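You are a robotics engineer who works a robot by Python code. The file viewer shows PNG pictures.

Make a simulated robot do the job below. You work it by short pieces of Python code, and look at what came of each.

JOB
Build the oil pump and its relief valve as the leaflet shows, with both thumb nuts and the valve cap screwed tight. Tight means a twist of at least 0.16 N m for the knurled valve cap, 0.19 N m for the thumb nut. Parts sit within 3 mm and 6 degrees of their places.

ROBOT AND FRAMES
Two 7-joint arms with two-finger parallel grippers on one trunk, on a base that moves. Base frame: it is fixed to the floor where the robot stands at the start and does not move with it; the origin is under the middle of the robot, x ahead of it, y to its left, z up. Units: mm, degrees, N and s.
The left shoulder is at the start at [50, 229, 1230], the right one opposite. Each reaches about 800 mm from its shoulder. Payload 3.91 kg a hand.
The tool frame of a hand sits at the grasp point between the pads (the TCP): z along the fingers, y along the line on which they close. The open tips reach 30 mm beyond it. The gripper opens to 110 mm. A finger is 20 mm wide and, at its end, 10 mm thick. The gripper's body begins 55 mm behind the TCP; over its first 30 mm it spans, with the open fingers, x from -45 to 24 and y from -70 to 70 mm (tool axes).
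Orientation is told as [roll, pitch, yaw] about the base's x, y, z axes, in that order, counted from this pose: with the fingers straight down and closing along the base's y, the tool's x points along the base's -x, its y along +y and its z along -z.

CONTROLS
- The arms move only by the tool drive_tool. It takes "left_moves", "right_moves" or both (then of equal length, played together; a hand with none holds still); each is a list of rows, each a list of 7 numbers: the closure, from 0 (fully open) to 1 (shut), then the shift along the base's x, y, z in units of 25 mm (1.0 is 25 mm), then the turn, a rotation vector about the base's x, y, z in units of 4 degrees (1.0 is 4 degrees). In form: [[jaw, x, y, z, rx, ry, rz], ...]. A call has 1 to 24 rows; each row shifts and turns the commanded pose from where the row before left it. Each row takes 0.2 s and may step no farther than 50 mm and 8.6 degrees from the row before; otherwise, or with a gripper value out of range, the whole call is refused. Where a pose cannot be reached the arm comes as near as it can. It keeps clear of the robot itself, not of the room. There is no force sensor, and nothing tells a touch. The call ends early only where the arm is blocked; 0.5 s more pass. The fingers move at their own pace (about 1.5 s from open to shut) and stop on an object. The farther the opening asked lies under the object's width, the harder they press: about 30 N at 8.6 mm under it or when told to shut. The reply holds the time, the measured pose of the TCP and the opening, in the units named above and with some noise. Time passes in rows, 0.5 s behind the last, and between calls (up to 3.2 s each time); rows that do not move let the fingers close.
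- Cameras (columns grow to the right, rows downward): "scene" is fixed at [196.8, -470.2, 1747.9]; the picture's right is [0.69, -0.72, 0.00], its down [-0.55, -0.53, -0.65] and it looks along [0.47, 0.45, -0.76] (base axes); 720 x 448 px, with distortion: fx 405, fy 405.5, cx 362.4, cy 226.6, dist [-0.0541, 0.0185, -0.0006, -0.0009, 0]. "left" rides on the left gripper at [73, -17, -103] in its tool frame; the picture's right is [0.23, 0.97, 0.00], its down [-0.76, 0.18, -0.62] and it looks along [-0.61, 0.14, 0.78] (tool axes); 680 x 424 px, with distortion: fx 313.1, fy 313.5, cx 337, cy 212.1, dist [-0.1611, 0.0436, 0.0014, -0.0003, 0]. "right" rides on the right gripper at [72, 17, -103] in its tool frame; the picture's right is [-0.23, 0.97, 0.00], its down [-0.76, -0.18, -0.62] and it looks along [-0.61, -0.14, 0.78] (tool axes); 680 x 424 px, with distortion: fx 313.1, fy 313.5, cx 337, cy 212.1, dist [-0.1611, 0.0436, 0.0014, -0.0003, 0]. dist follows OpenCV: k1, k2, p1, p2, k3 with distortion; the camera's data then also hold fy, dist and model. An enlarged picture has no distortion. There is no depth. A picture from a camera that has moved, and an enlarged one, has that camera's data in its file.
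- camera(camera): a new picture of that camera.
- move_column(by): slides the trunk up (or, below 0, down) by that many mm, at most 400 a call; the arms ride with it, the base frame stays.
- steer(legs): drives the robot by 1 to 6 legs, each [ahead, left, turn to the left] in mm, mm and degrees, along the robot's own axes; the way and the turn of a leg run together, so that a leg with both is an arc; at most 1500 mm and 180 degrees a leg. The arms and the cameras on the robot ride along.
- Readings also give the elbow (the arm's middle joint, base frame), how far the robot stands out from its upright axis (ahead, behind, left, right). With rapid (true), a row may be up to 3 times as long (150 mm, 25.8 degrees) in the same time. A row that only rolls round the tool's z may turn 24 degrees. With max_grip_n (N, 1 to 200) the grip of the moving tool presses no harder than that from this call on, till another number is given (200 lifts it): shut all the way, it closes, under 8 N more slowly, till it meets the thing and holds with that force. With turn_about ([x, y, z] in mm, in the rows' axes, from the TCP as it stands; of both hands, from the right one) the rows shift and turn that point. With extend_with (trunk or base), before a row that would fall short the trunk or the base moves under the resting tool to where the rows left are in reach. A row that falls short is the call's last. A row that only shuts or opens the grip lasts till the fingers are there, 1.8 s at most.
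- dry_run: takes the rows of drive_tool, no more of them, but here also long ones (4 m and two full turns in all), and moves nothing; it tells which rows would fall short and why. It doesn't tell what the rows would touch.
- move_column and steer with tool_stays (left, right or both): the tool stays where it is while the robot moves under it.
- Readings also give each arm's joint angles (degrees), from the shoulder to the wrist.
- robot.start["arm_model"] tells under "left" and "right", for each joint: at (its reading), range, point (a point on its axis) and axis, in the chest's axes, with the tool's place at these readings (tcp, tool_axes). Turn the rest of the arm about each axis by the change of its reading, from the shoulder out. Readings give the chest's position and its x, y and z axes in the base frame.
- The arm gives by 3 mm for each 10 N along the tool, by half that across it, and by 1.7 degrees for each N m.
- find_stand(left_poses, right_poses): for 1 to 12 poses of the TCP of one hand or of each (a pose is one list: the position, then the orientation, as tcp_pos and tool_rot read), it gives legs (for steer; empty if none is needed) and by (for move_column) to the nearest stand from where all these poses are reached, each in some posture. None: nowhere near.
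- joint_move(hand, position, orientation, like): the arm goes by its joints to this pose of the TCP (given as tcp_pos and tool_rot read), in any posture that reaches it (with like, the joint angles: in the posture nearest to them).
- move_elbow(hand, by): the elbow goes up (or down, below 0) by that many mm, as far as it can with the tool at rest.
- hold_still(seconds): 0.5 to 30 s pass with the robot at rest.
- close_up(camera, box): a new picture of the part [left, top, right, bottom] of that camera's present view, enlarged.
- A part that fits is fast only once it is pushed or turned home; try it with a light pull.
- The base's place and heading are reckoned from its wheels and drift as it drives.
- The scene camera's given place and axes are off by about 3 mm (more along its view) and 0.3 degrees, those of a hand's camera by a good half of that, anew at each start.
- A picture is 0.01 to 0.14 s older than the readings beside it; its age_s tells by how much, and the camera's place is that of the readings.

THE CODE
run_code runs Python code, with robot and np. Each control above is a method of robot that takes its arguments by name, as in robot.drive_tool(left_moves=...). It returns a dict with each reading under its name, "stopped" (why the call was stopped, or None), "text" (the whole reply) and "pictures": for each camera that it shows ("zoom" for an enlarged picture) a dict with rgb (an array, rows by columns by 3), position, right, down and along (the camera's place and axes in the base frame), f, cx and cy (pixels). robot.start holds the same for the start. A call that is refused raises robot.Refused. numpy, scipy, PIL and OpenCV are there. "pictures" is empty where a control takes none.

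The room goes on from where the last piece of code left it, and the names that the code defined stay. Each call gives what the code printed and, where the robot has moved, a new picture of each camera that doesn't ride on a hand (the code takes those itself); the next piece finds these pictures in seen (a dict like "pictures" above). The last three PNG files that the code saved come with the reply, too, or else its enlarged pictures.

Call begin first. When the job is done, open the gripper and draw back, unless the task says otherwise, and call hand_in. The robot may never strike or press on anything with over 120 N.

Request:
begin()

```text
The code runs in /workdir/runs/start0.
time: 0.0
left_tcp_pos: [351.7, 21.1, 1124.0]
left_tool_rot: [0.0, -0.1, 0.0]
left_finger_gap: 109.8
left_joint angles: [95.2, 20.3, -79.6, 111.8, -80.8, 99.4, -87.3]
left_elbow: [349.3, 318.0, 1261.8]
right_tcp_pos: [303.3, -284.5, 1134.5]
right_tool_rot: [0.0, 0.0, 0.0]
right_finger_gap: 110.2
right_joint angles: [-11.8, 118.1, 23.6, 133.8, -63.1, 78.1, -130.3]
right_elbow: [97.2, -499.3, 1375.9]
trunk travel left (down, up): [-450.0, 53.0]
robot x, y, heading: [3.2, -0.8, -0.1]
stands out: [409.0, 295.0, 375.0, 572.0]
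chest position: [0.2, 0.6, 1229.8]
chest axes: [[1.0, 0.0, 0.0], [0.0, 1.0, 0.0], [0.0, 0.0, 1.0]]
at 0 s; pictures: scene
```

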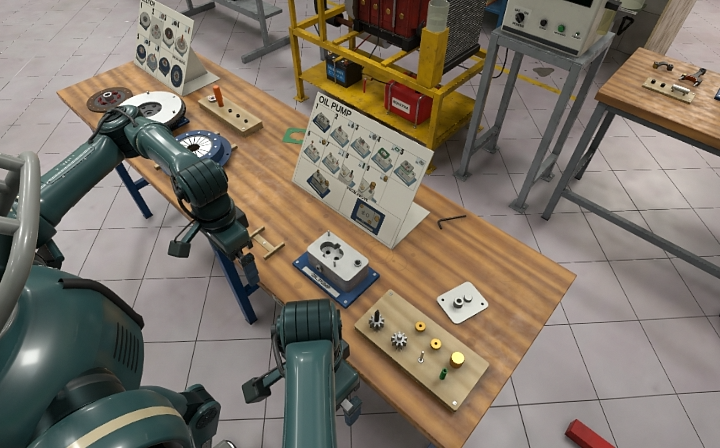

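```python
from PIL import Image
def save(p,name):
    Image.fromarray(np.asarray(p['rgb']).astype(np.uint8)).save(name)
r=robot.close_up(camera="scene",box=[285,85,445,255])
save(r['pictures']['zoom'],'a.png')
print({k:v for k,v in r['pictures']['zoom'].items() if k!='rgb'}, r['pictures']['zoom']['rgb'].shape)
r=robot.close_up(camera="scene",box=[280,220,400,315])
save(r['pictures']['zoom'],'b.png')
r=robot.close_up(camera="scene",box=[345,270,505,420])
save(r['pictures']['zoom'],'c.png')
print(robot.start.keys())
print(robot.start['arm_model'])
```

```text
{'position': array([ 196.8, -470.2, 1747.9]), 'right': array([ 0.6909, -0.7229,  0.    ]), 'down': array([-0.5521, -0.5277, -0.6456]), 'along': array([ 0.4667,  0.446 , -0.7637]), 'f': 1065.6, 'cx': 352.7, 'cy': 375.1, 'age_s': 0.089} (450, 720, 3)
dict_keys(['stopped', 'text', 'time', 'left_tcp_pos', 'left_tool_rot', 'left_finger_gap', 'left_joint angles', 'left_elbow', 'right_tcp_pos', 'right_tool_rot', 'right_finger_gap', 'right_joint angles', 'right_elbow', 'trunk travel left (down, up)', 'robot x, y, heading', 'stands out', 'chest position', 'chest axes', 'pictures', 'arm_model'])
{'left': {'at': [95.23, 20.26, -79.64, 111.78, -80.83, 99.4, -87.27], 'range': [[-66.0, 170.0], [-23.0, 147.0], [-147.0, 147.0], [2.0, 144.0], [-164.0, 164.0], [-115.0, 115.0], [-172.0, 172.0]], 'point': [[50.0, 164.6, 0.0], [50.0, 229.0, 0.0], [136.9, 261.2, 7.9], [346.1, 317.9, 30.7], [361.3, 222.9, 49.5], [351.8, 21.8, 82.8], [351.8, 21.8, 27.8]], 'axis': [[0.0, -1.0, 0.0], [-0.0911, 0.0, 0.9958], [-0.9342, -0.3462, -0.0855], [0.1516, -0.1686, -0.9739], [0.0469, 0.9855, -0.1633], [0.9989, -0.0475, 0.0], [0.0, 0.0, 1.0]], 'slides': [False, False, False, False, False, False, False], 'tcp': [351.8, 21.8, -107.2], 'tool_axes': [[-1.0, 0.0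, 0.0], [0.0, 1.0, 0.0], [0.0, 0.0, -1.0]]}, 'right': {'at': [-11.83, 118.15, 23.63, 133.8, -63.13, 78.12, -130.26], 'range': [[-66.0, 170.0], [-23.0, 147.0], [-147.0, 147.0], [2.0, 144.0], [-164.0, 164.0], [-115.0, 115.0], [-172.0, 172.0]], 'point': [[50.0, -164.6, 0.0], [50.0, -229.0, 0.0], [59.0, -311.0, 42.9], [99.4, -498.6, 146.3], [174.9, -437.0, 135.4], [303.9, -284.6, 93.5], [304.0, -284.6, 38.5]], 'axis': [[0.0, -1.0, 0.0], [-0.9787, 0.0, 0.2051], [0.0967, -0.8817, 0.4618], [-0.2267, 0.4322, 0.8728], [0.6325, 0.7468, -0.2055], [-0.7631, 0.6463, -0.0003], [0.0004, 0.0, -1.0]], 'slides': [False, False, False, False, False, False, False], 'tcp': [304.0, -284.6, -96.5], 'tool_axes': [[-1.0, 0.0, -0.0004], [0.0, 1.0, 0.0], [0.0004, 0.0, -1.0]]}}
at 0 s; pictures: a.png, b.png, c.png
```

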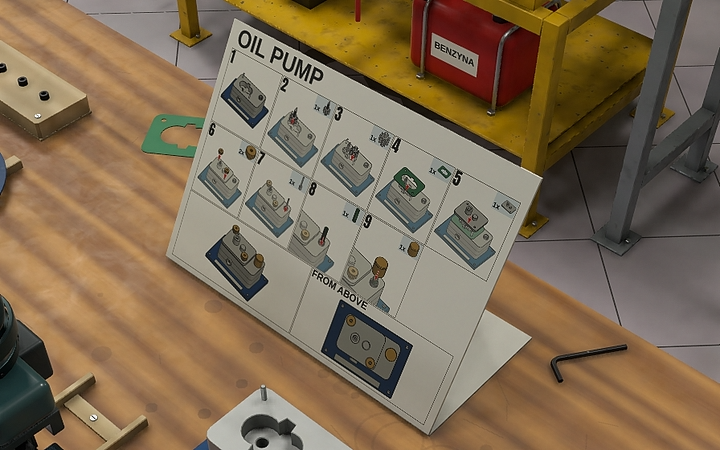

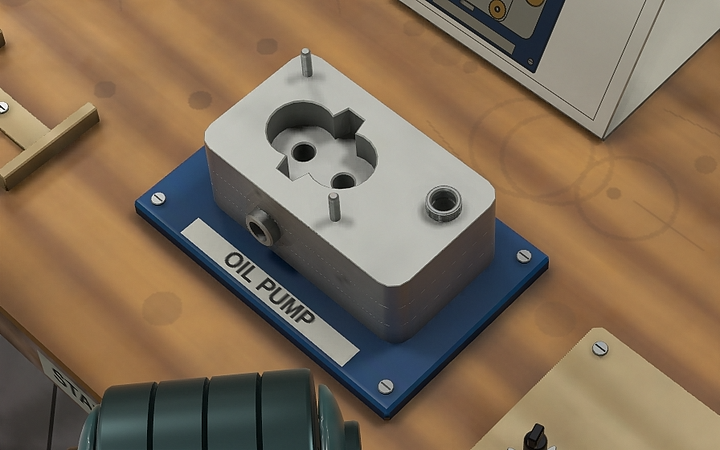

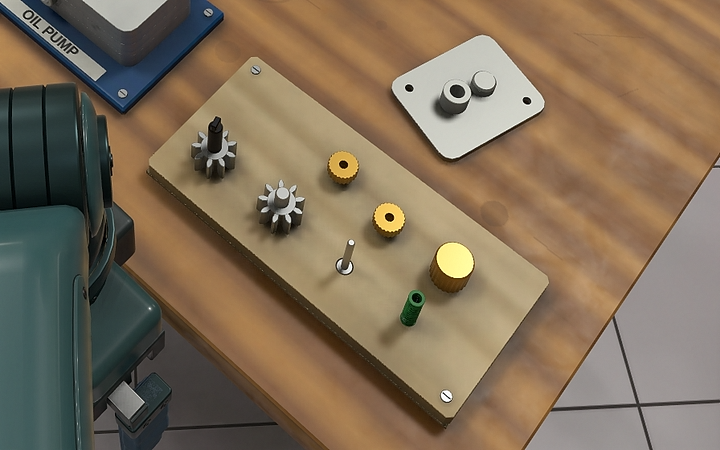

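```python
r=robot.close_up(camera="scene",box=[300,100,372,170])
save(r['pictures']['zoom'],'a.png')
r=robot.close_up(camera="scene",box=[355,125,430,195])
save(r['pictures']['zoom'],'b.png')
r=robot.close_up(camera="scene",box=[295,150,405,245])
save(r['pictures']['zoom'],'c.png')
```

```text
at 0 s; pictures: a.png, b.png, c.png
```

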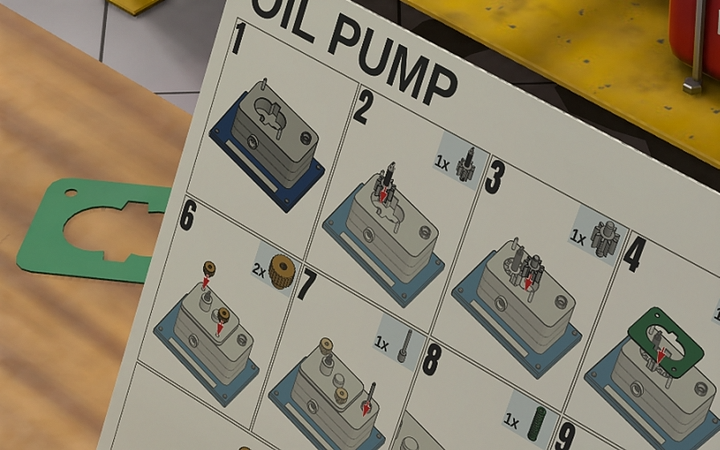

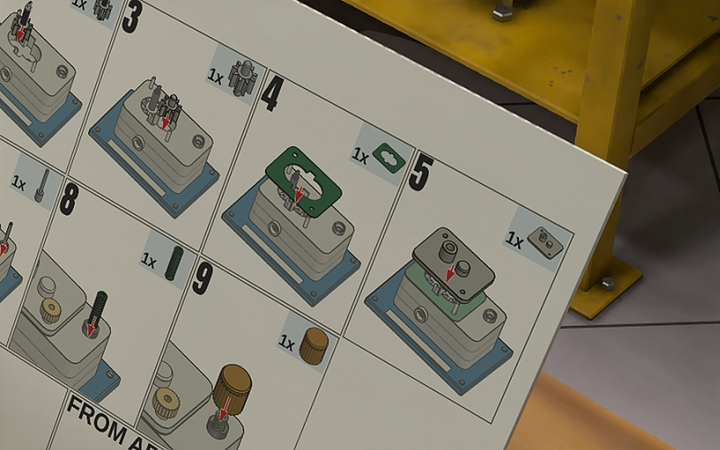

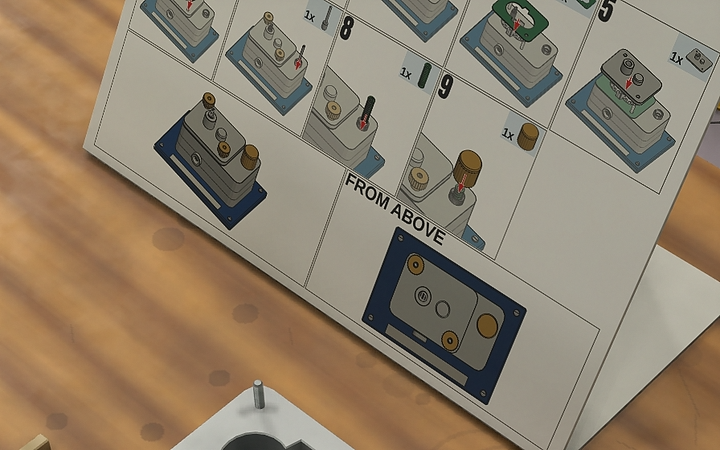

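```python
r=robot.camera(camera="left"); L0=r['pictures']['left']; save(L0,'a.png')
print({k:v for k,v in L0.items() if k!='rgb'})
r=robot.camera(camera="right"); R0=r['pictures']['right']; save(R0,'b.png')
print({k:v for k,v in R0.items() if k!='rgb'})
r=robot.close_up(camera="scene",box=[170,100,350,280])
save(r['pictures']['zoom'],'c.png')
S0=robot.start['pictures']['scene']
print({k:v for k,v in S0.items() if k!='rgb'})
```

```text
{'position': array([ 278.8,    4.5, 1226.9]), 'right': array([-2.288e-01,  9.734e-01, -5.000e-04]), 'down': array([0.7616, 0.1793, 0.6227]), 'along': array([ 0.6062,  0.1421, -0.7824]), 'f': 313.1, 'cx': 337.0, 'cy': 212.1, 'fy': 313.5, 'dist': array([-0.1611,  0.0436,  0.0014, -0.0003,  0.    ]), 'model': 'radial', 'age_s': 0.11}
{'position': array([ 230.3, -266.8, 1236.8]), 'right': array([ 2.282e-01,  9.736e-01, -2.000e-04]), 'down': array([ 0.7614, -0.1783,  0.6233]), 'along': array([ 0.6068, -0.1424, -0.782 ]), 'f': 313.1, 'cx': 337.0, 'cy': 212.1, 'fy': 313.5, 'dist': array([-0.1611,  0.0436,  0.0014, -0.0003,  0.    ]), 'model': 'radial', 'age_s': 0.113}
{'position': array([ 196.8, -470.2, 1747.9]), 'right': array([ 0.6909, -0.7229,  0.    ]), 'down': array([-0.5521, -0.5277, -0.6456]), 'along': array([ 0.4667,  0.446 , -0.7637]), 'f': 405.0, 'cx': 362.4, 'cy': 226.6, 'fy': 405.5, 'dist': array([-0.0541,  0.0185, -0.0006, -0.0009,  0.    ]), 'model': 'radial', 'age_s': 0.089}
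at 0 s; pictures: a.png, b.png, c.png
```

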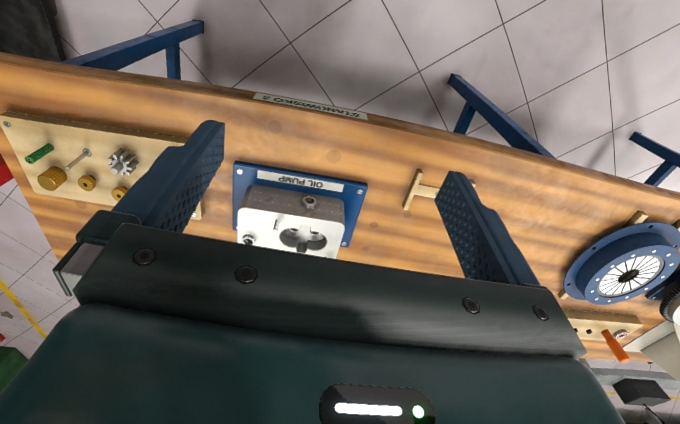

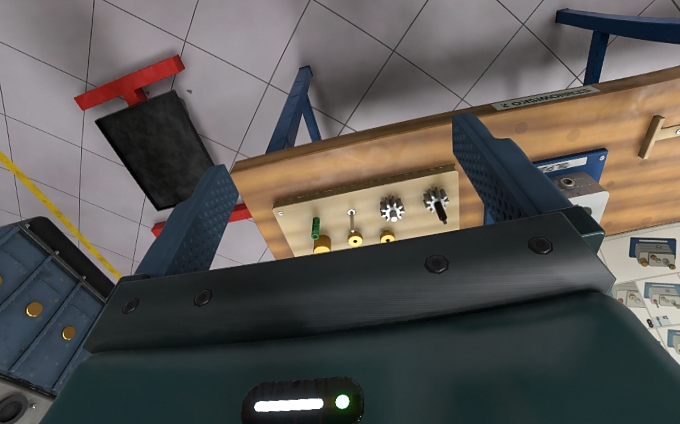

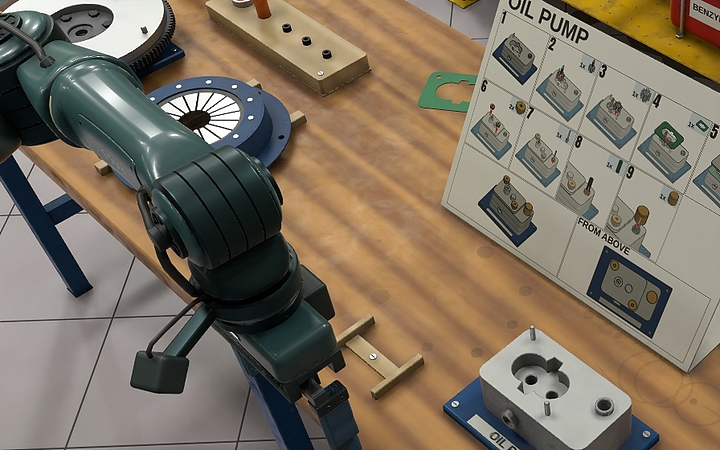

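```python
import cv2
from scipy.spatial.transform import Rotation as Rot
np.set_printoptions(precision=2,suppress=True,linewidth=160)
def Kof(p): return np.array([[p['f'],0,p['cx']],[0,p.get('fy',p['f']),p['cy']],[0,0,1.]])
def Dof(p): return np.array(p.get('dist',np.zeros(5)),float)
def Rof(p): return np.array([p['right'],p['down'],p['along']],float)
def ray(p,u,v):
    x=cv2.undistortPointsIter(np.array([[[u,v]]],float),Kof(p),Dof(p),None,None,(3,100,1e-9))[0,0]
    d=Rof(p).T@np.array([x[0],x[1],1.]); return np.array(p['position'],float),d/np.linalg.norm(d)
def onz(p,u,v,z):
    o,d=ray(p,u,v); return o+d*(z-o[2])/d[2]
def proj(p,X):
    X=np.atleast_2d(np.array(X,float)); c=(X-np.array(p['position']))@Rof(p).T
    uv=cv2.projectPoints(c,np.zeros(3),np.zeros(3),Kof(p),Dof(p))[0][:,0]
    return uv
def tri(obs):
    A=np.zeros((3,3));b=np.zeros(3);rs=[]
    for p,u,v in obs:
        o,d=ray(p,u,v);M=np.eye(3)-np.outer(d,d);A+=M;b+=M@o;rs.append((o,M))
    X=np.linalg.solve(A,b)
    return X,[float(np.linalg.norm(M@(X-o))) for o,M in rs]
print('base screw FL',tri([(S0,303,263),(L0,360,191)]))
Zb=robot.close_up(camera="scene",box=[280,220,400,315])['pictures']['zoom']
Zc=robot.close_up(camera="scene",box=[345,270,505,420])['pictures']['zoom']
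print('screw FL',tri([(Zb,158,199),(L0,360,191),(R0,602,158)]))
print('screw FR',tri([(Zb,386,386),(L0,240,172)]))
print('tray screw',tri([(Zc,447,396),(L0,7,124),(R0,280,213)]))
print('spring top',tri([(Zc,416,298),(R0,315,236),(L0,29,159)]))
print('valve boss',tri([(Zb,443,198),(L0,247,241)]))
```

```text
base screw FL (array([558.85, 109.92, 800.79]), [1.9164111115018965, 1.9164111115017153])
screw FL (array([536.44, 103.22, 831.89]), [3.422088254493115, 2.0781941193229203, 3.0829469757550867])
screw FR (array([541.71, -80.46, 836.46]), [0.9676295127399174, 0.9676295127401583])
tray screw (array([ 525.52, -431.33,  839.45]), [3.312992510432296, 2.4227575434875446, 5.137782335702052])
spring top (array([ 551.41, -376.78,  880.08]), [3.516027476731197, 4.454890702942263, 2.0092679213626097])
valve boss (array([617.59, -50.52, 900.88]), [3.069358390985888, 3.069358390985953])
at 0 s; pictures: 011_zoom.png, 012_zoom.png
```

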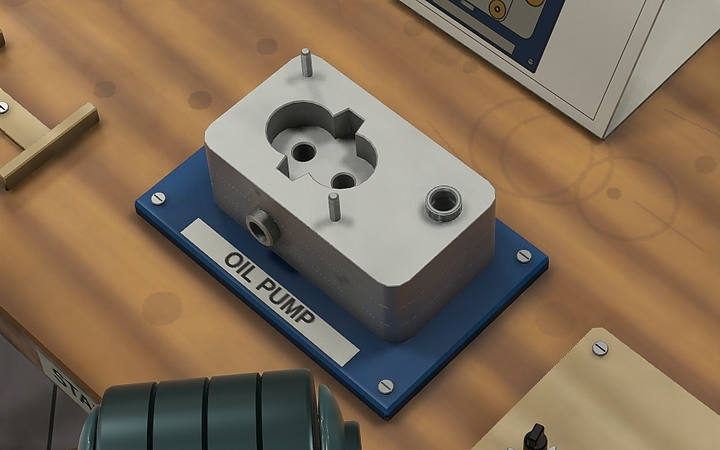

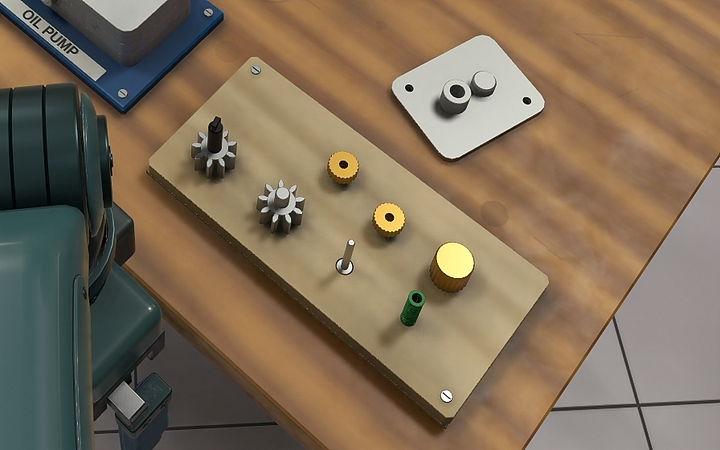

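```python
for n,(u,v,z) in dict(drive=(215,152,865),idler=(281,201,865),nut1=(343,164,855),nut2=(389,217,855),cap=(455,260,875),plunger=(345,266,843),spring=(416,298,880),cover=(468,96,830),coverh1=(409,88,830),coverh2=(527,101,830)).items():
    print(n,onz(Zc,u,v,z))
for n,(u,v,z) in dict(stud1=(308,75,890),stud2=(335,220,890),h1=(302,153,872),h2=(343,181,872),valve=(443,198,900)).items():
    print(n,onz(Zb,u,v,z))
for n,(u,v,z) in dict(gasket=(296,137,825),gc1=(282,141,825),gc2=(287,127,825),leafL=(292,181,824),leafR=(391,249,824),leafRb=(431,212,824),H=(266,243,830),allen=(452,220,825),tab1=(56,91,824),tab2=(576,275,824),tab3=(440,446,824),block=(263,123,840),block2=(247,137,824),clutch=(232,150,830)).items():
    print(n,onz(S0,u,v,z))
print(tri([(S0,434,151),(S0,434,151)]) if 0 else '')
```

```text
drive [ 545.5  -184.85  865.  ]
idler [ 550.27 -250.99  865.  ]
nut1 [ 613.68 -264.3   855.  ]
nut2 [ 603.04 -318.96  855.  ]
cap [ 600.9  -379.02  875.  ]
plunger [ 552.48 -316.46  843.  ]
spring [ 555.03 -375.45  880.  ]
cover [ 751.48 -297.28  830.  ]
coverh1 [ 722.32 -255.28  830.  ]
coverh2 [ 782.88 -337.24  830.  ]
stud1 [634.16  73.79 890.  ]
stud2 [574.98 -10.47 890.  ]
h1 [601.85  46.07 872.  ]
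h2 [604.39  15.09 872.  ]
valve [620.88 -47.66 900.  ]
gasket [903.9  543.83 825.  ]
gc1 [853.41 562.93 825.  ]
gc2 [920.11 615.77 825.  ]
leafL [743.12 373.9  824.  ]
leafR [757.35 -47.49 824.  ]
leafRb [950.31 -43.04 824.  ]
H [521.5  223.63 830.  ]
allen [ 967.59 -109.76  825.  ]
tab1 [ 400.08 1557.03  824.  ]
tab2 [1041.65 -476.41  824.  ]
tab3 [ 442.39 -458.52  824.  ]
block [862.04 683.88 840.  ]
block2 [779.85 677.39 824.  ]
clutch [694.86 647.39 830.  ]
at 0 s; pictures: none, as the robot has not moved
```

```python
print('edge',onz(L0,0,55,824),onz(L0,250,89,824),onz(L0,470,137,824),onz(L0,680,195,824),onz(R0,232,163,824),onz(R0,680,68,824))
print('feet',onz(L0,452,82,0),onz(L0,198,28,0),onz(R0,306,70,0),onz(R0,560,17,0),onz(L0,635,138,0), onz(S0,251,321,0), onz(S0,148,216,0))
print(tri([(L0,452,80),(S0,251,321),(R0,558,17)]))
def show(r,keys=None):
    print(r['text'] if 'text' in r else r)
r=robot.find_stand(right_poses=[[600,30,910,0,0,0],[600,30,1020,0,0,0],[545,-185,870,0,0,0],[555,-375,870,0,0,0],[600,-379,870,0,0,0],[751,-297,850,0,0,0]]);print(r)
r=robot.find_stand(left_poses=[[900,540,850,0,0,0],[900,540,1000,0,0,0]]);print(r)
```

```text
edge [ 434.44 -413.94  824.  ] [419.07 -78.06 824.  ] [413.95 231.22 824.  ] [406.29 680.05 824.  ] [ 420.51 -476.38  824.  ] [409.47 178.9  824.  ]
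feet [492.71 516.71   0.  ] [ 513.37 -459.01    0.  ] [ 489.08 -449.02    0.  ] [478.07 522.9    0.  ] [ 463.4  1503.34    0.  ] [475.8  527.62   0.  ] [ 456.21 1513.5     0.  ]
(array([474.54, 503.92,  27.59]), [6.4997162810512465, 7.810618405910884, 5.9187637123914145])
{'stopped': None, 'text': 'legs: [[150.0, -75.0, 0.0], [0.0, 0.0, 15.0]]\nby: -100.0', 'legs': [[150.0, -75.0, 0.0], [0.0, 0.0, 15.0]], 'by': -100.0, 'pictures': {}}
{'stopped': None, 'text': 'legs: [[225.0, 225.0, 0.0], [0.0, 0.0, -30.0]]\nby: -100.0', 'legs': [[225.0, 225.0, 0.0], [0.0, 0.0, -30.0]], 'by': -100.0, 'pictures': {}}
at 0 s; pictures: scene
```

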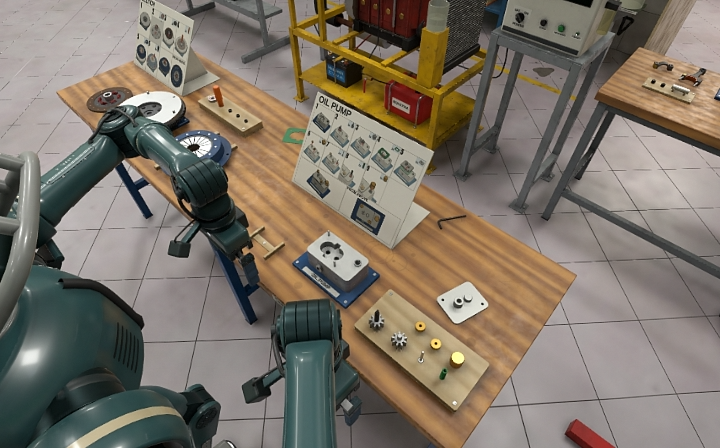

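```python
R0m=np.diag([-1.,1,-1])
def rpy2R(rpy): return Rot.from_euler('xyz',rpy,degrees=True).as_matrix()@R0m
def R2rpy(R): return Rot.from_matrix(R@R0m).as_euler('xyz',degrees=True)
ST={'r':robot.start}
JAW={'left':0.0,'right':0.0}
def upd(r):
    if 'left_tcp_pos' in r: ST['r']=r
    return r
def pose(h):
    r=ST['r']; return np.array(r[h+'_tcp_pos'],float),rpy2R(r[h+'_tool_rot'])
def st(h=None):
    r=ST['r']
    for hh in ([h] if h else ['left','right']):
        print(hh,np.array(r[hh+'_tcp_pos']),np.array(r[hh+'_tool_rot']),'gap',r[hh+'_finger_gap'],'q',np.array(r[hh+'_joint angles']),'elb',np.array(r[hh+'_elbow']))
    if r.get('stopped'): print('STOPPED',r['stopped'])
def mkrows(p0,Ra,p1,Rb,jaw,step=35,astep=7.5,nmin=1):
    dp=np.array(p1,float)-p0; rv=Rot.from_matrix(Rb@Ra.T).as_rotvec(degrees=True)
    n=int(max(nmin,np.ceil(np.linalg.norm(dp)/step),np.ceil(np.linalg.norm(rv)/astep)))
    return [[float(jaw)]+list(map(float,dp/n/25))+list(map(float,rv/n/4)) for i in range(n)]
def drive(h,rows,**kw):
    for i in range(0,len(rows),24):
        r=upd(robot.drive_tool(**{h+'_moves':rows[i:i+24]},**kw))
        if r['stopped']:
            print('STOPPED:',r['stopped']); break
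    JAW[h]=rows[-1][0]
    return r
def goto(h,p=None,rpy=None,jaw=None,step=35,astep=7.5,R=None,settle=0,**kw):
    p0,Ra=pose(h)
    p1=p0 if p is None else np.array(p,float)
    Rb=R if R is not None else (Ra if rpy is None else rpy2R(rpy))
    j=JAW[h] if jaw is None else jaw
    rows=mkrows(p0,Ra,p1,Rb,j,step,astep)+[[float(j),0,0,0,0,0,0]]*settle
    return drive(h,rows,**kw)
PICS=[]
def cam(h,name=None):
    r=robot.camera(camera=h); upd(r); p=r['pictures'][h]; p['cam']=h
    if h!='scene': p['tcp']=pose(h)
    PICS.append(p); p['id']=len(PICS)-1
    if name: save(p,name)
    return p
def zoom(h,box,name=None):
    r=robot.close_up(camera=h,box=[int(round(b)) for b in box]); upd(r); p=r['pictures']['zoom']; p['cam']=h
    if h!='scene': p['tcp']=pose(h)
    PICS.append(p); p['id']=len(PICS)-1
    if name: save(p,name)
    return p
r=robot.camera(camera='right'); print(r.keys()); print(r['text'])
r=goto('right',[303,-284,1134],[0,0,90]); print(r['text']); print(r['pictures'].keys())
p=cam('right','a.png')
```

```text
dict_keys(['stopped', 'text', 'taken', 'pictures'])
taken
time: 2.3
left_tcp_pos: [351.7, 21.0, 1124.1]
left_tool_rot: [0.0, -0.1, 0.0]
left_finger_gap: 109.8
left_joint angles: [95.2, 20.3, -79.6, 111.8, -80.8, 99.4, -87.3]
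left_elbow: [349.3, 318.0, 1261.8]
right_tcp_pos: [302.8, -284.6, 1134.4]
right_tool_rot: [0.1, -0.1, 51.0]
right_finger_gap: 110.2
right_joint angles: [-66.1, 103.4, 86.0, 133.9, -72.5, 99.9, -172.5]
right_elbow: [136.9, -524.8, 1268.0]
right hand out of reach, approached as far as the arm can: row 8 (row 8: joint 1, 7 at its end (1 is at the shoulder); short by 1.0 mm and 6.0 degrees)
right joints allow a turn about the tool's z of: [340.0, 0.0]
trunk travel left (down, up): [-450.0, 53.0]
robot x, y, heading: [3.2, -0.8, -0.1]
stands out: [409.0, 295.0, 375.0, 588.0]
chest position: [0.2, 0.5, 1229.9]
chest axes: [[1.0, -0.0001, 0.0], [0.0001, 1.0, 0.0001], [0.0, -0.0001, 1.0]]
dict_keys([])
at 2 s; pictures: scene, a.png
```

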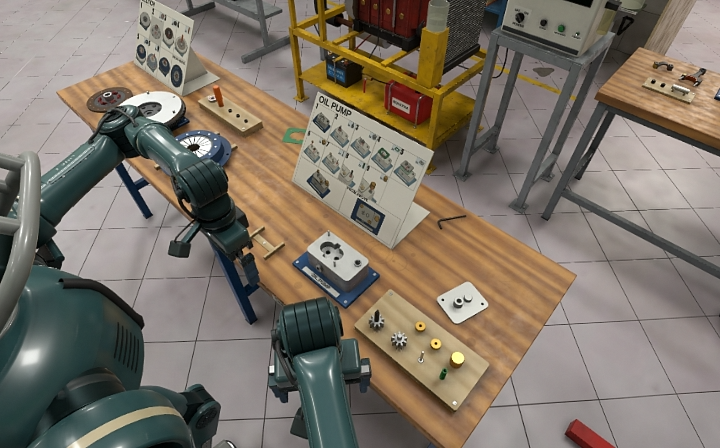

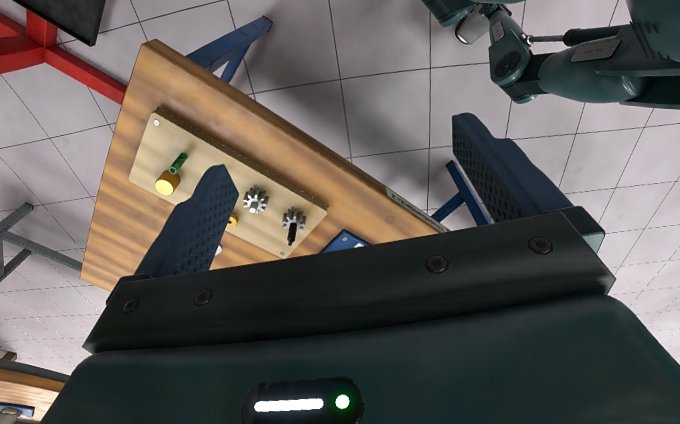

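```python
goto('right',[303,-284,1134],[0,0,-60]); r=goto('right',[303,-284,1134],[0,0,-170]); st('right')
p1=cam('right','a.png')
r=goto('right',[303,-284,1134],[0,0,-250]); st('right')
p2=cam('right','b.png')
```

```text
right [ 301.1 -282.5 1133.9] [  -0.3    0.  -170. ] gap 110.2 q [-35.8 106.2  52.8 134.3 -69.4  91.7  46.2] elb [ 120.8 -521.6 1307.7]
right [ 303.9 -284.9 1133.6] [  0.1   0.2 109.8] gap 110.2 q [-30.5 108.   47.6 133.7 -68.3  90.6 125.5] elb [ 120.3 -519.1 1315.1]
at 12 s; pictures: scene, a.png, b.png
```

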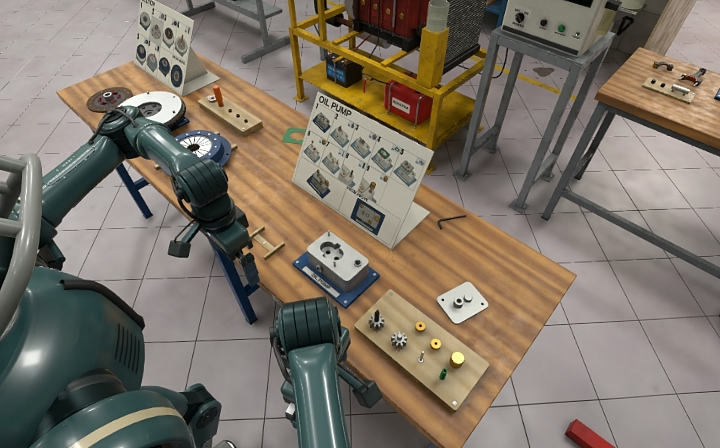

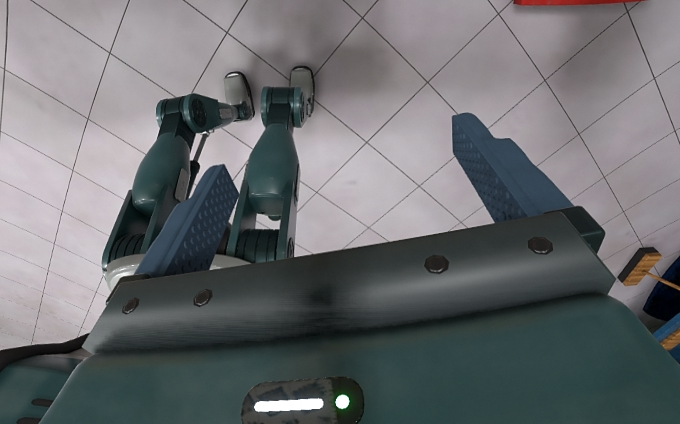

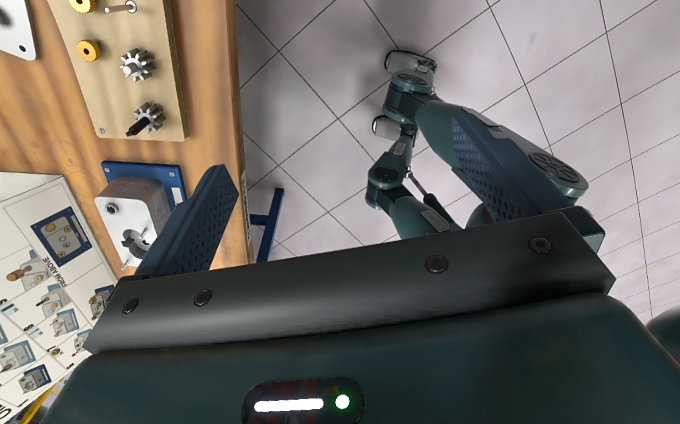

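```python
print('left knee',tri([(p1,178,112),(p2,385,180)]))
print('right knee',tri([(p1,282,103),(p2,400,100)]))
print('toes',onz(p1,234,73,20),onz(p1,302,67,20),onz(p2,386,60,20),onz(p2,373,127,20))
print('edge',onz(p2,236,10,824),onz(p2,241,170,824))
AM=robot.start['arm_model']
def fk(h,q,chest=None,Rc=None):
    m=AM[h]; T=np.eye(4); pts=[]
    for i in range(7):
        a=np.array(m['axis'][i],float);a/=np.linalg.norm(a);pt=np.array(m['point'][i],float)
        pts.append(T[:3,:3]@pt+T[:3,3])
        Ri=Rot.from_rotvec(a*np.radians(q[i]-m['at'][i])).as_matrix();Ti=np.eye(4);Ti[:3,:3]=Ri;Ti[:3,3]=pt-Ri@pt;T=T@Ti
    p=T[:3,:3]@np.array(m['tcp'])+T[:3,3];R=T[:3,:3]@np.array(m['tool_axes'],float).T
    c=np.array(ST['r']['chest position'],float) if chest is None else np.array(chest,float)
    Rc=np.array(ST['r']['chest axes'],float).T if Rc is None else Rc
    return Rc@p+c,Rc@R,np.array(pts)@Rc.T+c
p,R,pts=fk('right',ST['r']['right_joint angles']);print(p,R2rpy(R),pts)
from scipy.optimize import least_squares
def ik(h,p,R,q0=None,chest=None,Rc=None,w=0.02):
    m=AM[h];lo,hi=np.array(m['range']).T
    q0=np.array(ST['r'][h+'_joint angles'] if q0 is None else q0,float);q0=np.clip(q0,lo+.5,hi-.5)
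    def f(q):
        pp,RR,_=fk(h,q,chest,Rc); return np.r_[pp-p,3*Rot.from_matrix(RR@R.T).as_rotvec(degrees=True),w*(q-q0)]
    s=least_squares(f,q0,bounds=(lo,hi)); return s.x,np.linalg.norm(s.fun[:6]),np.minimum(s.x-lo,hi-s.x)
for ch in ([150,-100,1130],[200,-50,1130],[200,0,1130],[200,0,1180],[230,0,1130]):
    print(ch)
    for P in ([600,30,900],[600,30,1000],[545,-185,870],[555,-375,870],[751,-297,850]):
        q,e,mg=ik('right',np.array(P),rpy2R([0,0,0]),AM['right']['at'],ch,np.eye(3));print('  ',P,q,round(e,1),mg.min().round(1))
```

```text
left knee (array([ 39.7 , 287.09, 198.73]), [13.18841104923455, 13.188411049234599])
right knee (array([ 137.64, -143.58,  520.63]), [0.8171465854349393, 0.8171465854349177])
toes [104.62 125.7   20.  ] [ 104.8  -137.22   20.  ] [ 102.13 -138.05   20.  ] [103.32 132.82  20.  ]
edge [ 427.31 -323.18  824.  ] [ 430.58 -100.09  824.  ]
[ 303.97 -283.26 1135.21] [  0.06   0.36 109.79] [[  50.3  -163.4  1228.1 ]
 [  50.3  -227.8  1228.1 ]
 [  64.88 -316.24 1252.82]
 [ 117.69 -518.11 1315.89]
 [ 187.54 -449.77 1323.93]
 [ 303.64 -282.02 1325.2 ]
 [ 303.79 -282.36 1270.2 ]]
[150, -100, 1130]
   [600, 30, 900] [-66.   147.    60.63 118.2  -82.77  33.73 -99.58] 190.9 0.0
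   [600, 30, 1000] [ -66.    147.     72.67  115.07  -76.22   44.07 -101.16] 168.0 0.0
   [545, -185, 870] [ -66.    147.     50.8   118.8   -83.94   49.84 -102.6 ] 41.0 0.0
   [555, -375, 870] [ -53.47  135.05   27.54  114.26  -77.06   49.8  -129.59] 0.0 11.9
   [751, -297, 850] [ -66.    147.     38.69   86.79  -64.98   41.22 -142.61] 75.5 0.0
[200, -50, 1130]
   [600, 30, 900] [-66.   147.    60.51 122.11 -83.44  38.96 -96.21] 144.0 0.0
   [600, 30, 1000] [-66.   147.    74.71 118.69 -75.18  52.28 -97.72] 121.9 0.0
   [545, -185, 870] [-66.   147.    48.58 125.34 -88.36  55.73 -95.53] 2.5 0.0
   [555, -375, 870] [ -43.79  120.6    18.4   122.77  -85.79   54.11 -132.11] 0.0 21.2
   [751, -297, 850] [ -66.    147.     35.01   86.03  -62.13   46.92 -146.17] 30.6 0.0
[200, 0, 1130]
   [600, 30, 900] [-66.   147.    59.44 120.98 -82.66  43.82 -98.18] 108.0 0.0
   [600, 30, 1000] [-66.   147.    74.94 117.13 -74.16  59.8  -99.56] 86.7 0.0
   [545, -185, 870] [ -55.7   145.62   34.09  127.37  -85.08   46.82 -103.07] 0.0 1.4
   [555, -375, 870] [ -36.9   112.23   12.33  118.74  -86.03   58.58 -142.81] 0.0 25.3
   [751, -297, 850] [ -66.    147.     30.03   80.29  -55.56   48.44 -155.74] 17.4 0.0
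[200, 0, 1180]
   [600, 30, 900] [-66.   147.    52.17 122.11 -87.31  36.37 -97.15] 126.4 0.0
   [600, 30, 1000] [-66.   147.    67.14 119.31 -78.2   51.82 -98.97] 94.8 0.0
   [545, -185, 870] [-65.94 146.11  34.75 124.06 -95.43  45.27 -97.57] 0.0 0.1
   [555, -375, 870] [ -49.4   115.73   14.5   115.64  -89.99   49.25 -139.92] 0.0 16.6
   [751, -297, 850] [ -66.    147.     23.51   85.51  -55.96   35.9  -154.39] 42.8 0.0
[230, 0, 1130]
   [600, 30, 900] [-66.   147.    60.06 124.59 -83.88  44.52 -94.24] 103.6 0.0
   [600, 30, 1000] [-66.   147.    76.28 120.87 -74.13  60.73 -95.62] 82.4 0.0
   [545, -185, 870] [-55.85 143.23  34.68 133.51 -90.83  48.35 -96.36] 0.0 3.8
   [555, -375, 870] [ -26.15  105.02    3.82  124.59  -91.63   63.48 -141.05] 0.0 19.4
   [751, -297, 850] [ -66.    147.     29.87   82.89  -56.85   50.52 -153.31] 0.4 0.0
at 12 s; pictures: none, as the robot has not moved
```

```python
r=goto('right',[290,-400,1134],[0,0,110],settle=2); st('right')
Rt=Rot.from_euler('x',28,degrees=True).as_matrix()@rpy2R([0,0,120])
r=goto('right',[290,-380,1134],R=Rt,settle=2); st('right')
p3=cam('right','a.png')
import cv2
def overlay(p,pts,name,scale=1,col=(255,0,0),lines=None):
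    im=np.ascontiguousarray(np.asarray(p['rgb']).astype(np.uint8)).copy()
    if scale!=1: im=cv2.resize(im,None,fx=scale,fy=scale,interpolation=cv2.INTER_CUBIC)
    if pts is not None and len(pts):
        for u,v in proj(p,pts):
            if abs(u)<5000 and abs(v)<5000: cv2.circle(im,(int(round((u+.5)*scale-.5)),int(round((v+.5)*scale-.5))),2,col,-1)
    for L in (lines or []):
        uv=(proj(p,L)+.5)*scale-.5; cv2.polylines(im,[np.round(uv*16).astype(np.int32)],False,col,1,cv2.LINE_AA,4)
    Image.fromarray(im).save(name)
overlay(p3,[[x,0,z] for x in (0,50,100,150,200) for z in range(700,1150,50)],'a.png',1.5)
```

```text
right [ 289.9 -399.9 1133. ] [ -0.1   0.  110.1] gap 110.2 q [-22.3  81.7  45.8 127.2 -81.7 113.1 104.2] elb [  49.1 -536.5 1202.4]
right [ 291.  -380.  1135.3] [-14.5 -24.3 123.2] gap 110.2 q [-18.7  72.3  44.8 118.2 -65.7 108.8  89.4] elb [  36.8 -527.7 1155.1]
at 14 s; pictures: scene, a.png
```

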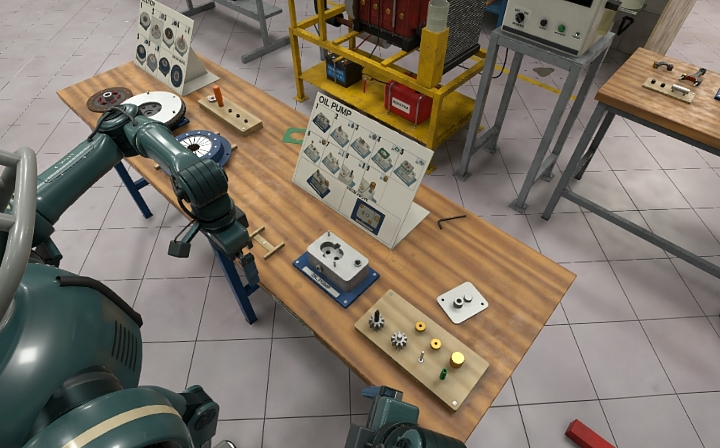

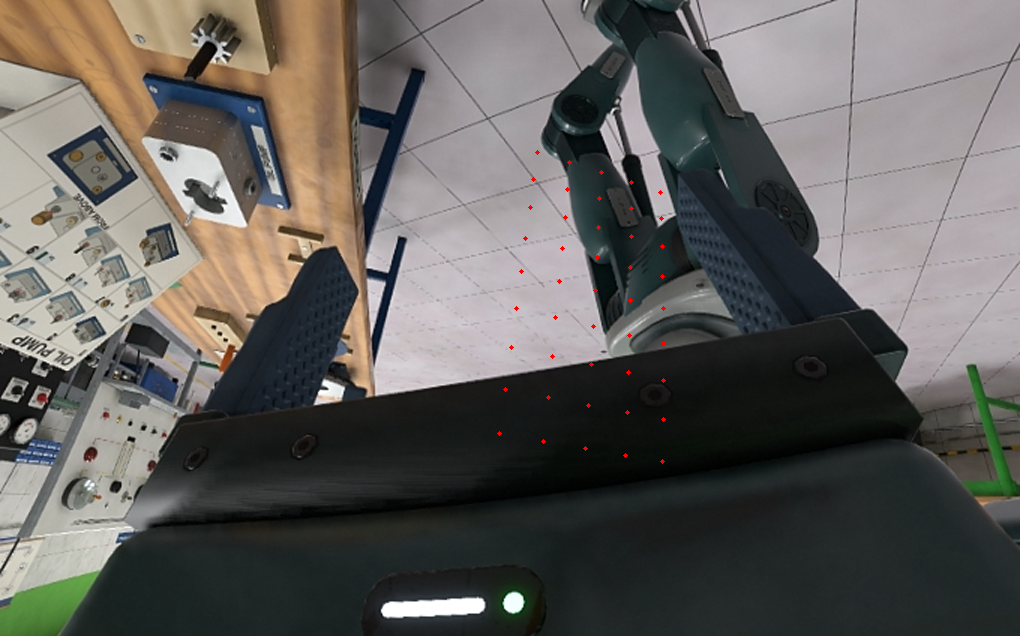

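```python
r=goto('right',[290,-380,1134],[0,0,110]); 
r=goto('right',[303,-300,1134],[0,0,-130]); r=goto('right',[303,-300,1134],[0,0,-20]); st('right')
for i in range(3):
    r=upd(robot.hold_still(seconds=0.5)); st('right')
r=drive('right',[[0,0,0,0,0,0,0]]); st('right')
r=drive('right',[[0,0,0,0.4,0,0,0]]); st('right')
r=drive('right',[[0,0,0,0,0,0,0]]); st('right')
rng=np.random.default_rng(0)
lo,hi=np.array(AM['right']['range']).T
for k in range(14):
    q0=rng.uniform(lo,hi)
    q,e,mg=ik('right',np.array([600,30,920]),rpy2R([0,0,0]),q0,[230,-50,1170],np.eye(3),w=0.002)
    if e<1: print(q,mg.min().round(1),fk('right',q,[230,-50,1170],np.eye(3))[2][3])
```

```text
right [ 305.3 -301.5 1134.2] [ -0.2   0.4 -20.2] gap 110.2 q [ -28.9  104.6   45.7  132.6  -69.6   93.2 -107.6] elb [ 106.9 -522.5 1303.9]
right [ 305.3 -301.4 1134.2] [ -0.2   0.4 -20.2] gap 110.2 q [ -28.8  104.6   45.6  132.6  -69.6   93.2 -107.7] elb [ 106.9 -522.5 1303.9]
right [ 305.3 -301.5 1134.2] [ -0.2   0.4 -20.2] gap 110.2 q [ -28.8  104.6   45.6  132.6  -69.6   93.2 -107.6] elb [ 106.9 -522.5 1303.9]
right [ 305.3 -301.5 1134.2] [ -0.2   0.4 -20.2] gap 110.2 q [ -28.8  104.6   45.6  132.6  -69.6   93.2 -107.6] elb [ 106.9 -522.5 1303.9]
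right [ 305.3 -301.5 1134.2] [ -0.2   0.4 -20.2] gap 110.2 q [ -28.8  104.6   45.6  132.6  -69.6   93.2 -107.6] elb [ 106.9 -522.5 1303.9]
right [ 303.9 -301.2 1145.2] [ -0.2   0.4 -20.2] gap 110.2 q [ -27.6  105.1   46.4  131.8  -67.8   94.4 -107.8] elb [ 108.7 -525.3 1305.6]
right [ 304.  -301.2 1145.1] [ -0.2   0.4 -20.2] gap 110.2 q [ -27.6  105.1   46.4  131.8  -67.8   94.3 -107.8] elb [ 108.7 -525.3 1305.6]
[ 125.44  -18.96 -136.98   93.01  140.59  -41.24   72.14] 4.0 [ 523.78 -165.3  1325.47]
[  79.03    2.1   -89.64   93.04 -100.97   90.53  -89.15] 24.5 [ 584.91 -270.34 1110.96]
[ 100.64   -2.   -111.61   93.04  -79.77   67.84  -89.01] 21.0 [ 585.25 -249.56 1219.83]
[  53.68   -3.98  -63.87   93.02   51.07 -115.     79.32] 0.0 [ 533.41 -239.49  994.63]
[  53.68   -3.98  -63.87   93.02   51.07 -115.     79.32] 0.0 [ 533.41 -239.49  994.63]
[ 74.25   1.85 -84.78  93.02  74.44 -95.35  89.72] 19.7 [ 579.35 -269.06 1087.43]
at 25 s; pictures: scene
```

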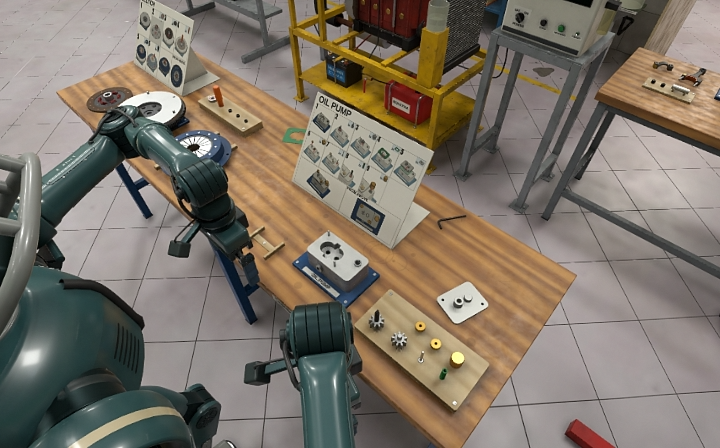

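```python
for nm,(u,v),y in (('TR',(434,151),-47),('TL',(319,91),374)):
    o,d=ray(S0,u,v); print(nm,o+d*(y-o[1])/d[1])
r=upd(robot.steer(legs=[[0,300,0],[200,0,0],[0,0,-30]])); print(r['text'])
```

```text
TR [ 900.71  -47.   1094.49]
TL [ 892.54  374.   1089.94]
time: 31.3
left_tcp_pos: [514.5, 136.5, 1122.3]
left_tool_rot: [-0.1, -0.1, -31.0]
left_finger_gap: 109.8
left_joint angles: [95.4, 20.2, -79.5, 111.7, -80.6, 99.6, -87.3]
left_elbow: [663.3, 392.2, 1260.5]
right_tcp_pos: [307.1, -116.3, 1144.1]
right_tool_rot: [-0.3, 0.4, -51.5]
right_finger_gap: 110.2
right_joint angles: [-27.6, 105.1, 46.4, 131.8, -67.8, 94.3, -107.8]
right_elbow: [25.2, -203.5, 1309.1]
trunk travel left (down, up): [-448.0, 55.0]
robot x, y, heading: [202.6, 299.2, -31.2]
stands out: [409.0, 295.0, 375.0, 592.0]
chest position: [202.8, 299.1, 1228.1]
chest axes: [[0.8559, -0.5172, -0.0001], [0.5172, 0.8559, -0.0003], [0.0002, 0.0002, 1.0]]
at 31 s; pictures: scene
```

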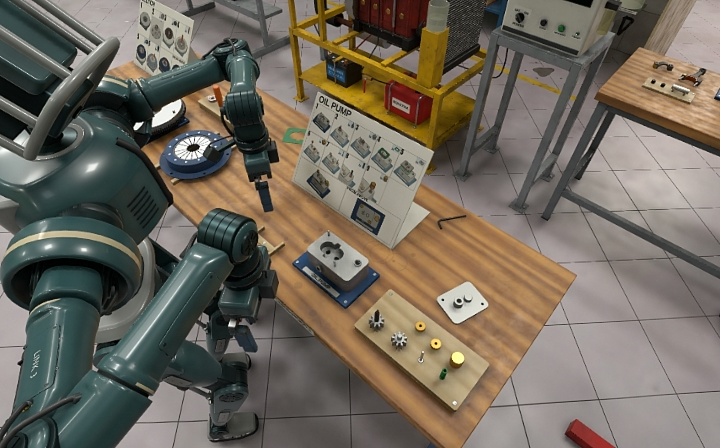

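```python
def chk(h,p=None,rpy=None,R=None,jaw=None):
    p0,Ra=pose(h); p1=p0 if p is None else np.array(p,float)
    Rb=R if R is not None else (Ra if rpy is None else rpy2R(rpy))
    rows=mkrows(p0,Ra,p1,Rb,JAW[h] if jaw is None else jaw,50,8.5)
    print(robot.dry_run(**{h+'_moves':rows[:24]})['text'])
chk('left',[720,540,1130],[0,0,0])
goto('left',[680,330,1140],[0,0,-20]); goto('left',[760,540,1130],[0,0,0]); st('left')
r=upd(robot.move_column(by=-100)); st()
g1=cam('left','a.png')
```

```text
every row is in reach
left [ 760.5  539.8 1128.2] [-0.2  0.4 -0.1] gap 109.8 q [  87.3   90.2  -71.   102.2  -86.   106.  -136.3] elb [ 537.8  725.2 1237.7]
left [ 760.5  539.6 1029.1] [-0.3  0.3 -0.2] gap 109.8 q [  87.3   90.   -70.7  102.1  -86.1  106.3 -136.2] elb [ 537.8  727.2 1135.3]
right [ 306.7 -116.4 1046.1] [ -0.4   0.3 -51.4] gap 110.2 q [ -27.9  105.1   46.9  131.8  -67.8   94.5 -107.7] elb [  21.5 -204.1 1205.7]
at 37 s; pictures: scene, a.png
```

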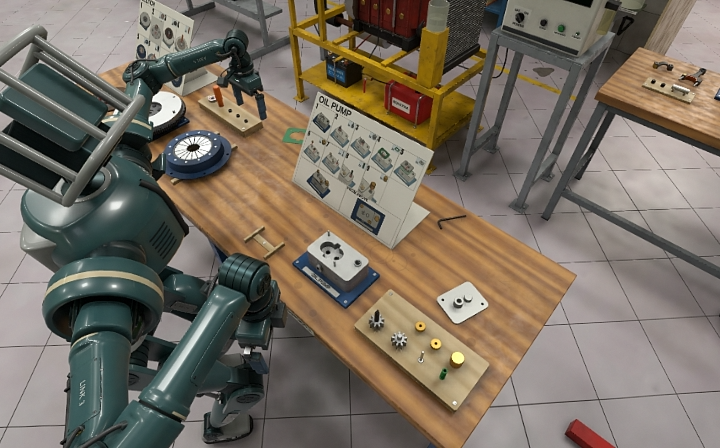

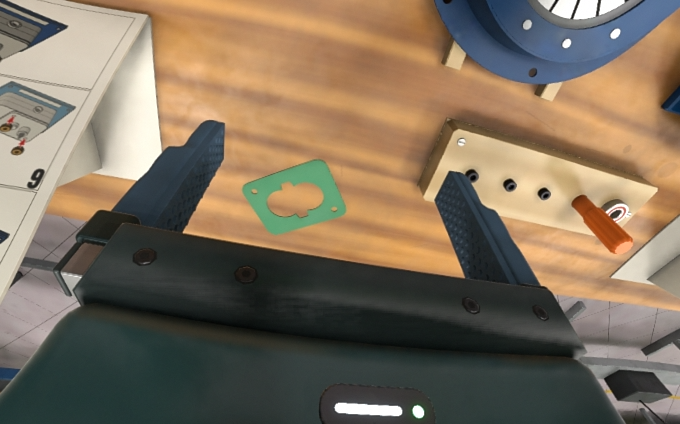

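```python
z1=zoom('left',[225,150,365,240],'a.png'); print({k:v for k,v in z1.items() if k not in('rgb',)})
print(onz(g1,254,191,825),onz(g1,334,209,825))
goto('left',[850,530,960],[0,0,0],settle=2); st('left')
g2=cam('left','b.png')
```

```text
{'position': array([ 687.9,  523.1, 1134.4]), 'right': array([-0.23,  0.97, -0.  ]), 'down': array([0.77, 0.18, 0.62]), 'along': array([ 0.6 ,  0.14, -0.79]), 'f': 1436.0, 'cx': 539.2, 'cy': 292.9, 'age_s': 0.102, 'cam': 'left', 'tcp': (array([ 760.5,  539.6, 1029.1]), array([[-1.  ,  0.  , -0.01],
       [ 0.  ,  1.  , -0.01],
       [ 0.01, -0.01, -1.  ]])), 'id': 5}
[916.36 472.65 825.  ] [921.3  572.92 825.  ]
left [849.3 528.9 959.3] [0.4 0.  0.3] gap 109.8 q [  80.9   77.3  -75.5   80.8  -93.3   95.5 -145.4] elb [ 590.   676.9 1122.7]
at 38 s; pictures: scene, a.png, b.png
```

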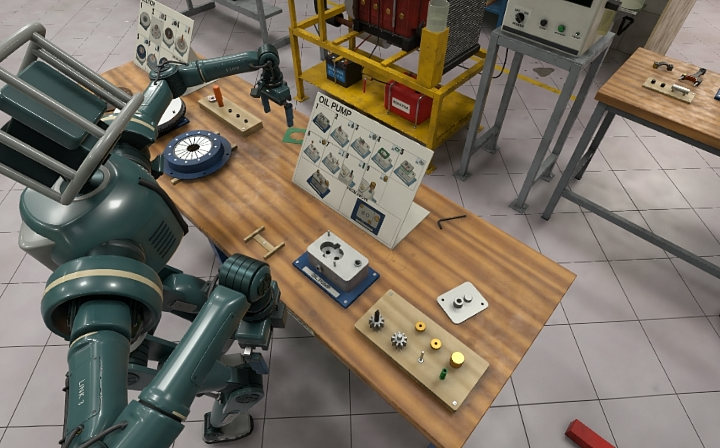

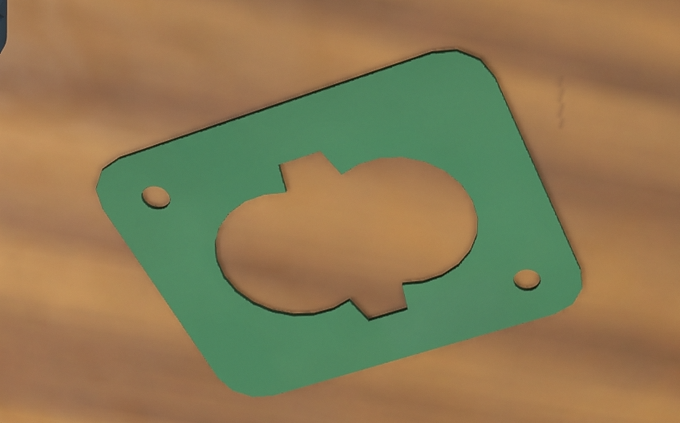

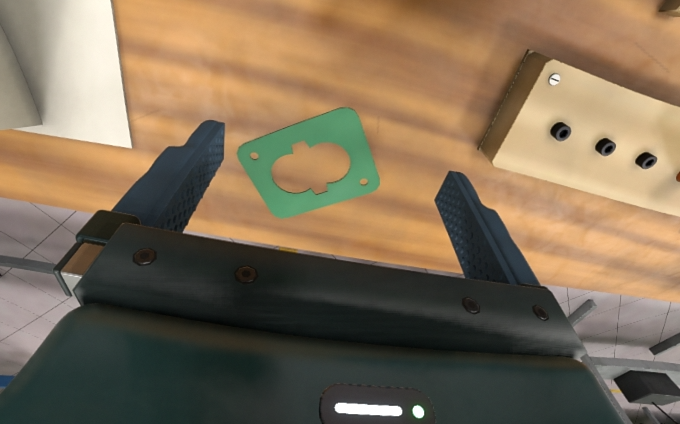

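```python
from skimage import measure
```

```text
Traceback (most recent call last):
  File "code15", line 2, in <module>
    from skimage import measure
ModuleNotFoundError: No module named 'skimage'
at 38 s; pictures: none, as the robot has not moved
```

```python
CAL={'left':np.zeros(6),'right':np.zeros(6),'scene':np.zeros(6)}
def corr(p,c=None):
    c=CAL[p['cam']] if c is None else c
    R=Rof(p); U,_,Vt=np.linalg.svd(R); R=U@Vt
    q=dict(p); q['position']=np.array(p['position'],float)+R.T@c[:3]
    R2=Rot.from_rotvec(np.radians(c[3:6])).as_matrix().T@R
    q['right'],q['down'],q['along']=R2; return q
def backz(p,uv,z):
    uv=np.array(uv,float).reshape(-1,1,2)
    x=cv2.undistortPointsIter(uv,Kof(p),Dof(p),None,None,(3,100,1e-9))[:,0]
    d=np.c_[x,np.ones(len(x))]@Rof(p); o=np.array(p['position'],float)
    return o+d*((z-o[2])/d[:,2])[:,None]
def zoomat(h,X,rad,name=None,ref=None):
    # enlarged view round the 3D point X
    if ref is None: ref=cam(h)
    q=corr(ref); uv=proj(q,X)[0]; d=(np.array(X)-q['position'])@q['along']; w=rad*ref['f']/d
    H,W=ref['rgb'].shape[:2]; wy=w; wx=w*W/H
    l=np.clip(uv[0]-wx,0,max(0,W-2*wx));t=np.clip(uv[1]-wy,0,max(0,H-2*wy))
    return zoom(h,[l,t,min(W,l+2*wx),min(H,t+2*wy)],name)
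def gasket_feats(p,z,dbg=None):
    im=np.asarray(p['rgb']).astype(np.float32); S=3
    g=cv2.GaussianBlur(im[...,1]-im[...,0],(0,0),0.6)
    g=cv2.resize(g,None,fx=S,fy=S,interpolation=cv2.INTER_CUBIC)
    lv=np.median(g[g>25]); m=(g>lv*0.35).astype(np.uint8)
    cs,hi=cv2.findContours(m,cv2.RETR_CCOMP,cv2.CHAIN_APPROX_NONE)
    i=int(np.argmax([cv2.contourArea(c) for c in cs])); kids=[j for j in range(len(cs)) if hi[0][j][3]==i and cv2.contourArea(cs[j])>150]
    q=corr(p); W=lambda c: backz(q,(c[:,0]+.5)/S-.5,z)[:,:2]
    out=W(cs[i]); hs=[]
    for j in kids:
        w=W(cs[j]); c0=w.mean(0); M=cv2.moments(((w-c0)*10).astype(np.float32)); hs.append((M['m00']/100,c0+np.array([M['m10'],M['m01']])/M['m00']/10))
    hs.sort(key=lambda a:a[0])
    return out,hs
z2=zoomat('left',[918,523,825],55,'a.png',g2)
for zz in (z1,z2):
    out,hs=gasket_feats(zz,826); print(cv2.minAreaRect(out.astype(np.float32)),[(round(2*np.sqrt(a/np.pi),2),c) for a,c in hs])
print(tri([(z1,156,197),(g2,254,156)]),tri([(z1,527,279),(g2,363,182)]))
print('leaflet rear corner',onz(g2,131,148,825),onz(g1,162,177,825),'front',onz(g1,150,15,825),'block',onz(g2,479,150,825),onz(g2,529,52,825))
```

```text
((918.4017333984375, 523.1573486328125), (86.51298522949219, 110.3681869506836), 33.576351165771484) [(np.float64(7.3), array([916.08, 473.3 ])), (np.float64(7.32), array([920.58, 573.06])), (np.float64(59.54), array([918.32, 523.2 ]))]
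((920.183349609375, 522.5685424804688), (86.66922760009766, 110.44873046875), 33.5650634765625) [(np.float64(7.35), array([917.75, 472.71])), (np.float64(7.36), array([922.31, 572.51])), (np.float64(59.66), array([920.03, 522.64]))]
(array([924.72, 471.14, 814.5 ]), [0.38644490421831984, 0.3864449042185484]) (array([931.3 , 575.55, 811.84]), [0.07748619239759494, 0.07748619239786093])
leaflet rear corner [932.91 360.15 825.  ] [920.41 358.32 825.  ] front [740.77 359.89 825.  ] block [866.38 663.   825.  ] [779.48 662.53 825.  ]
at 38 s; pictures: a.png
```

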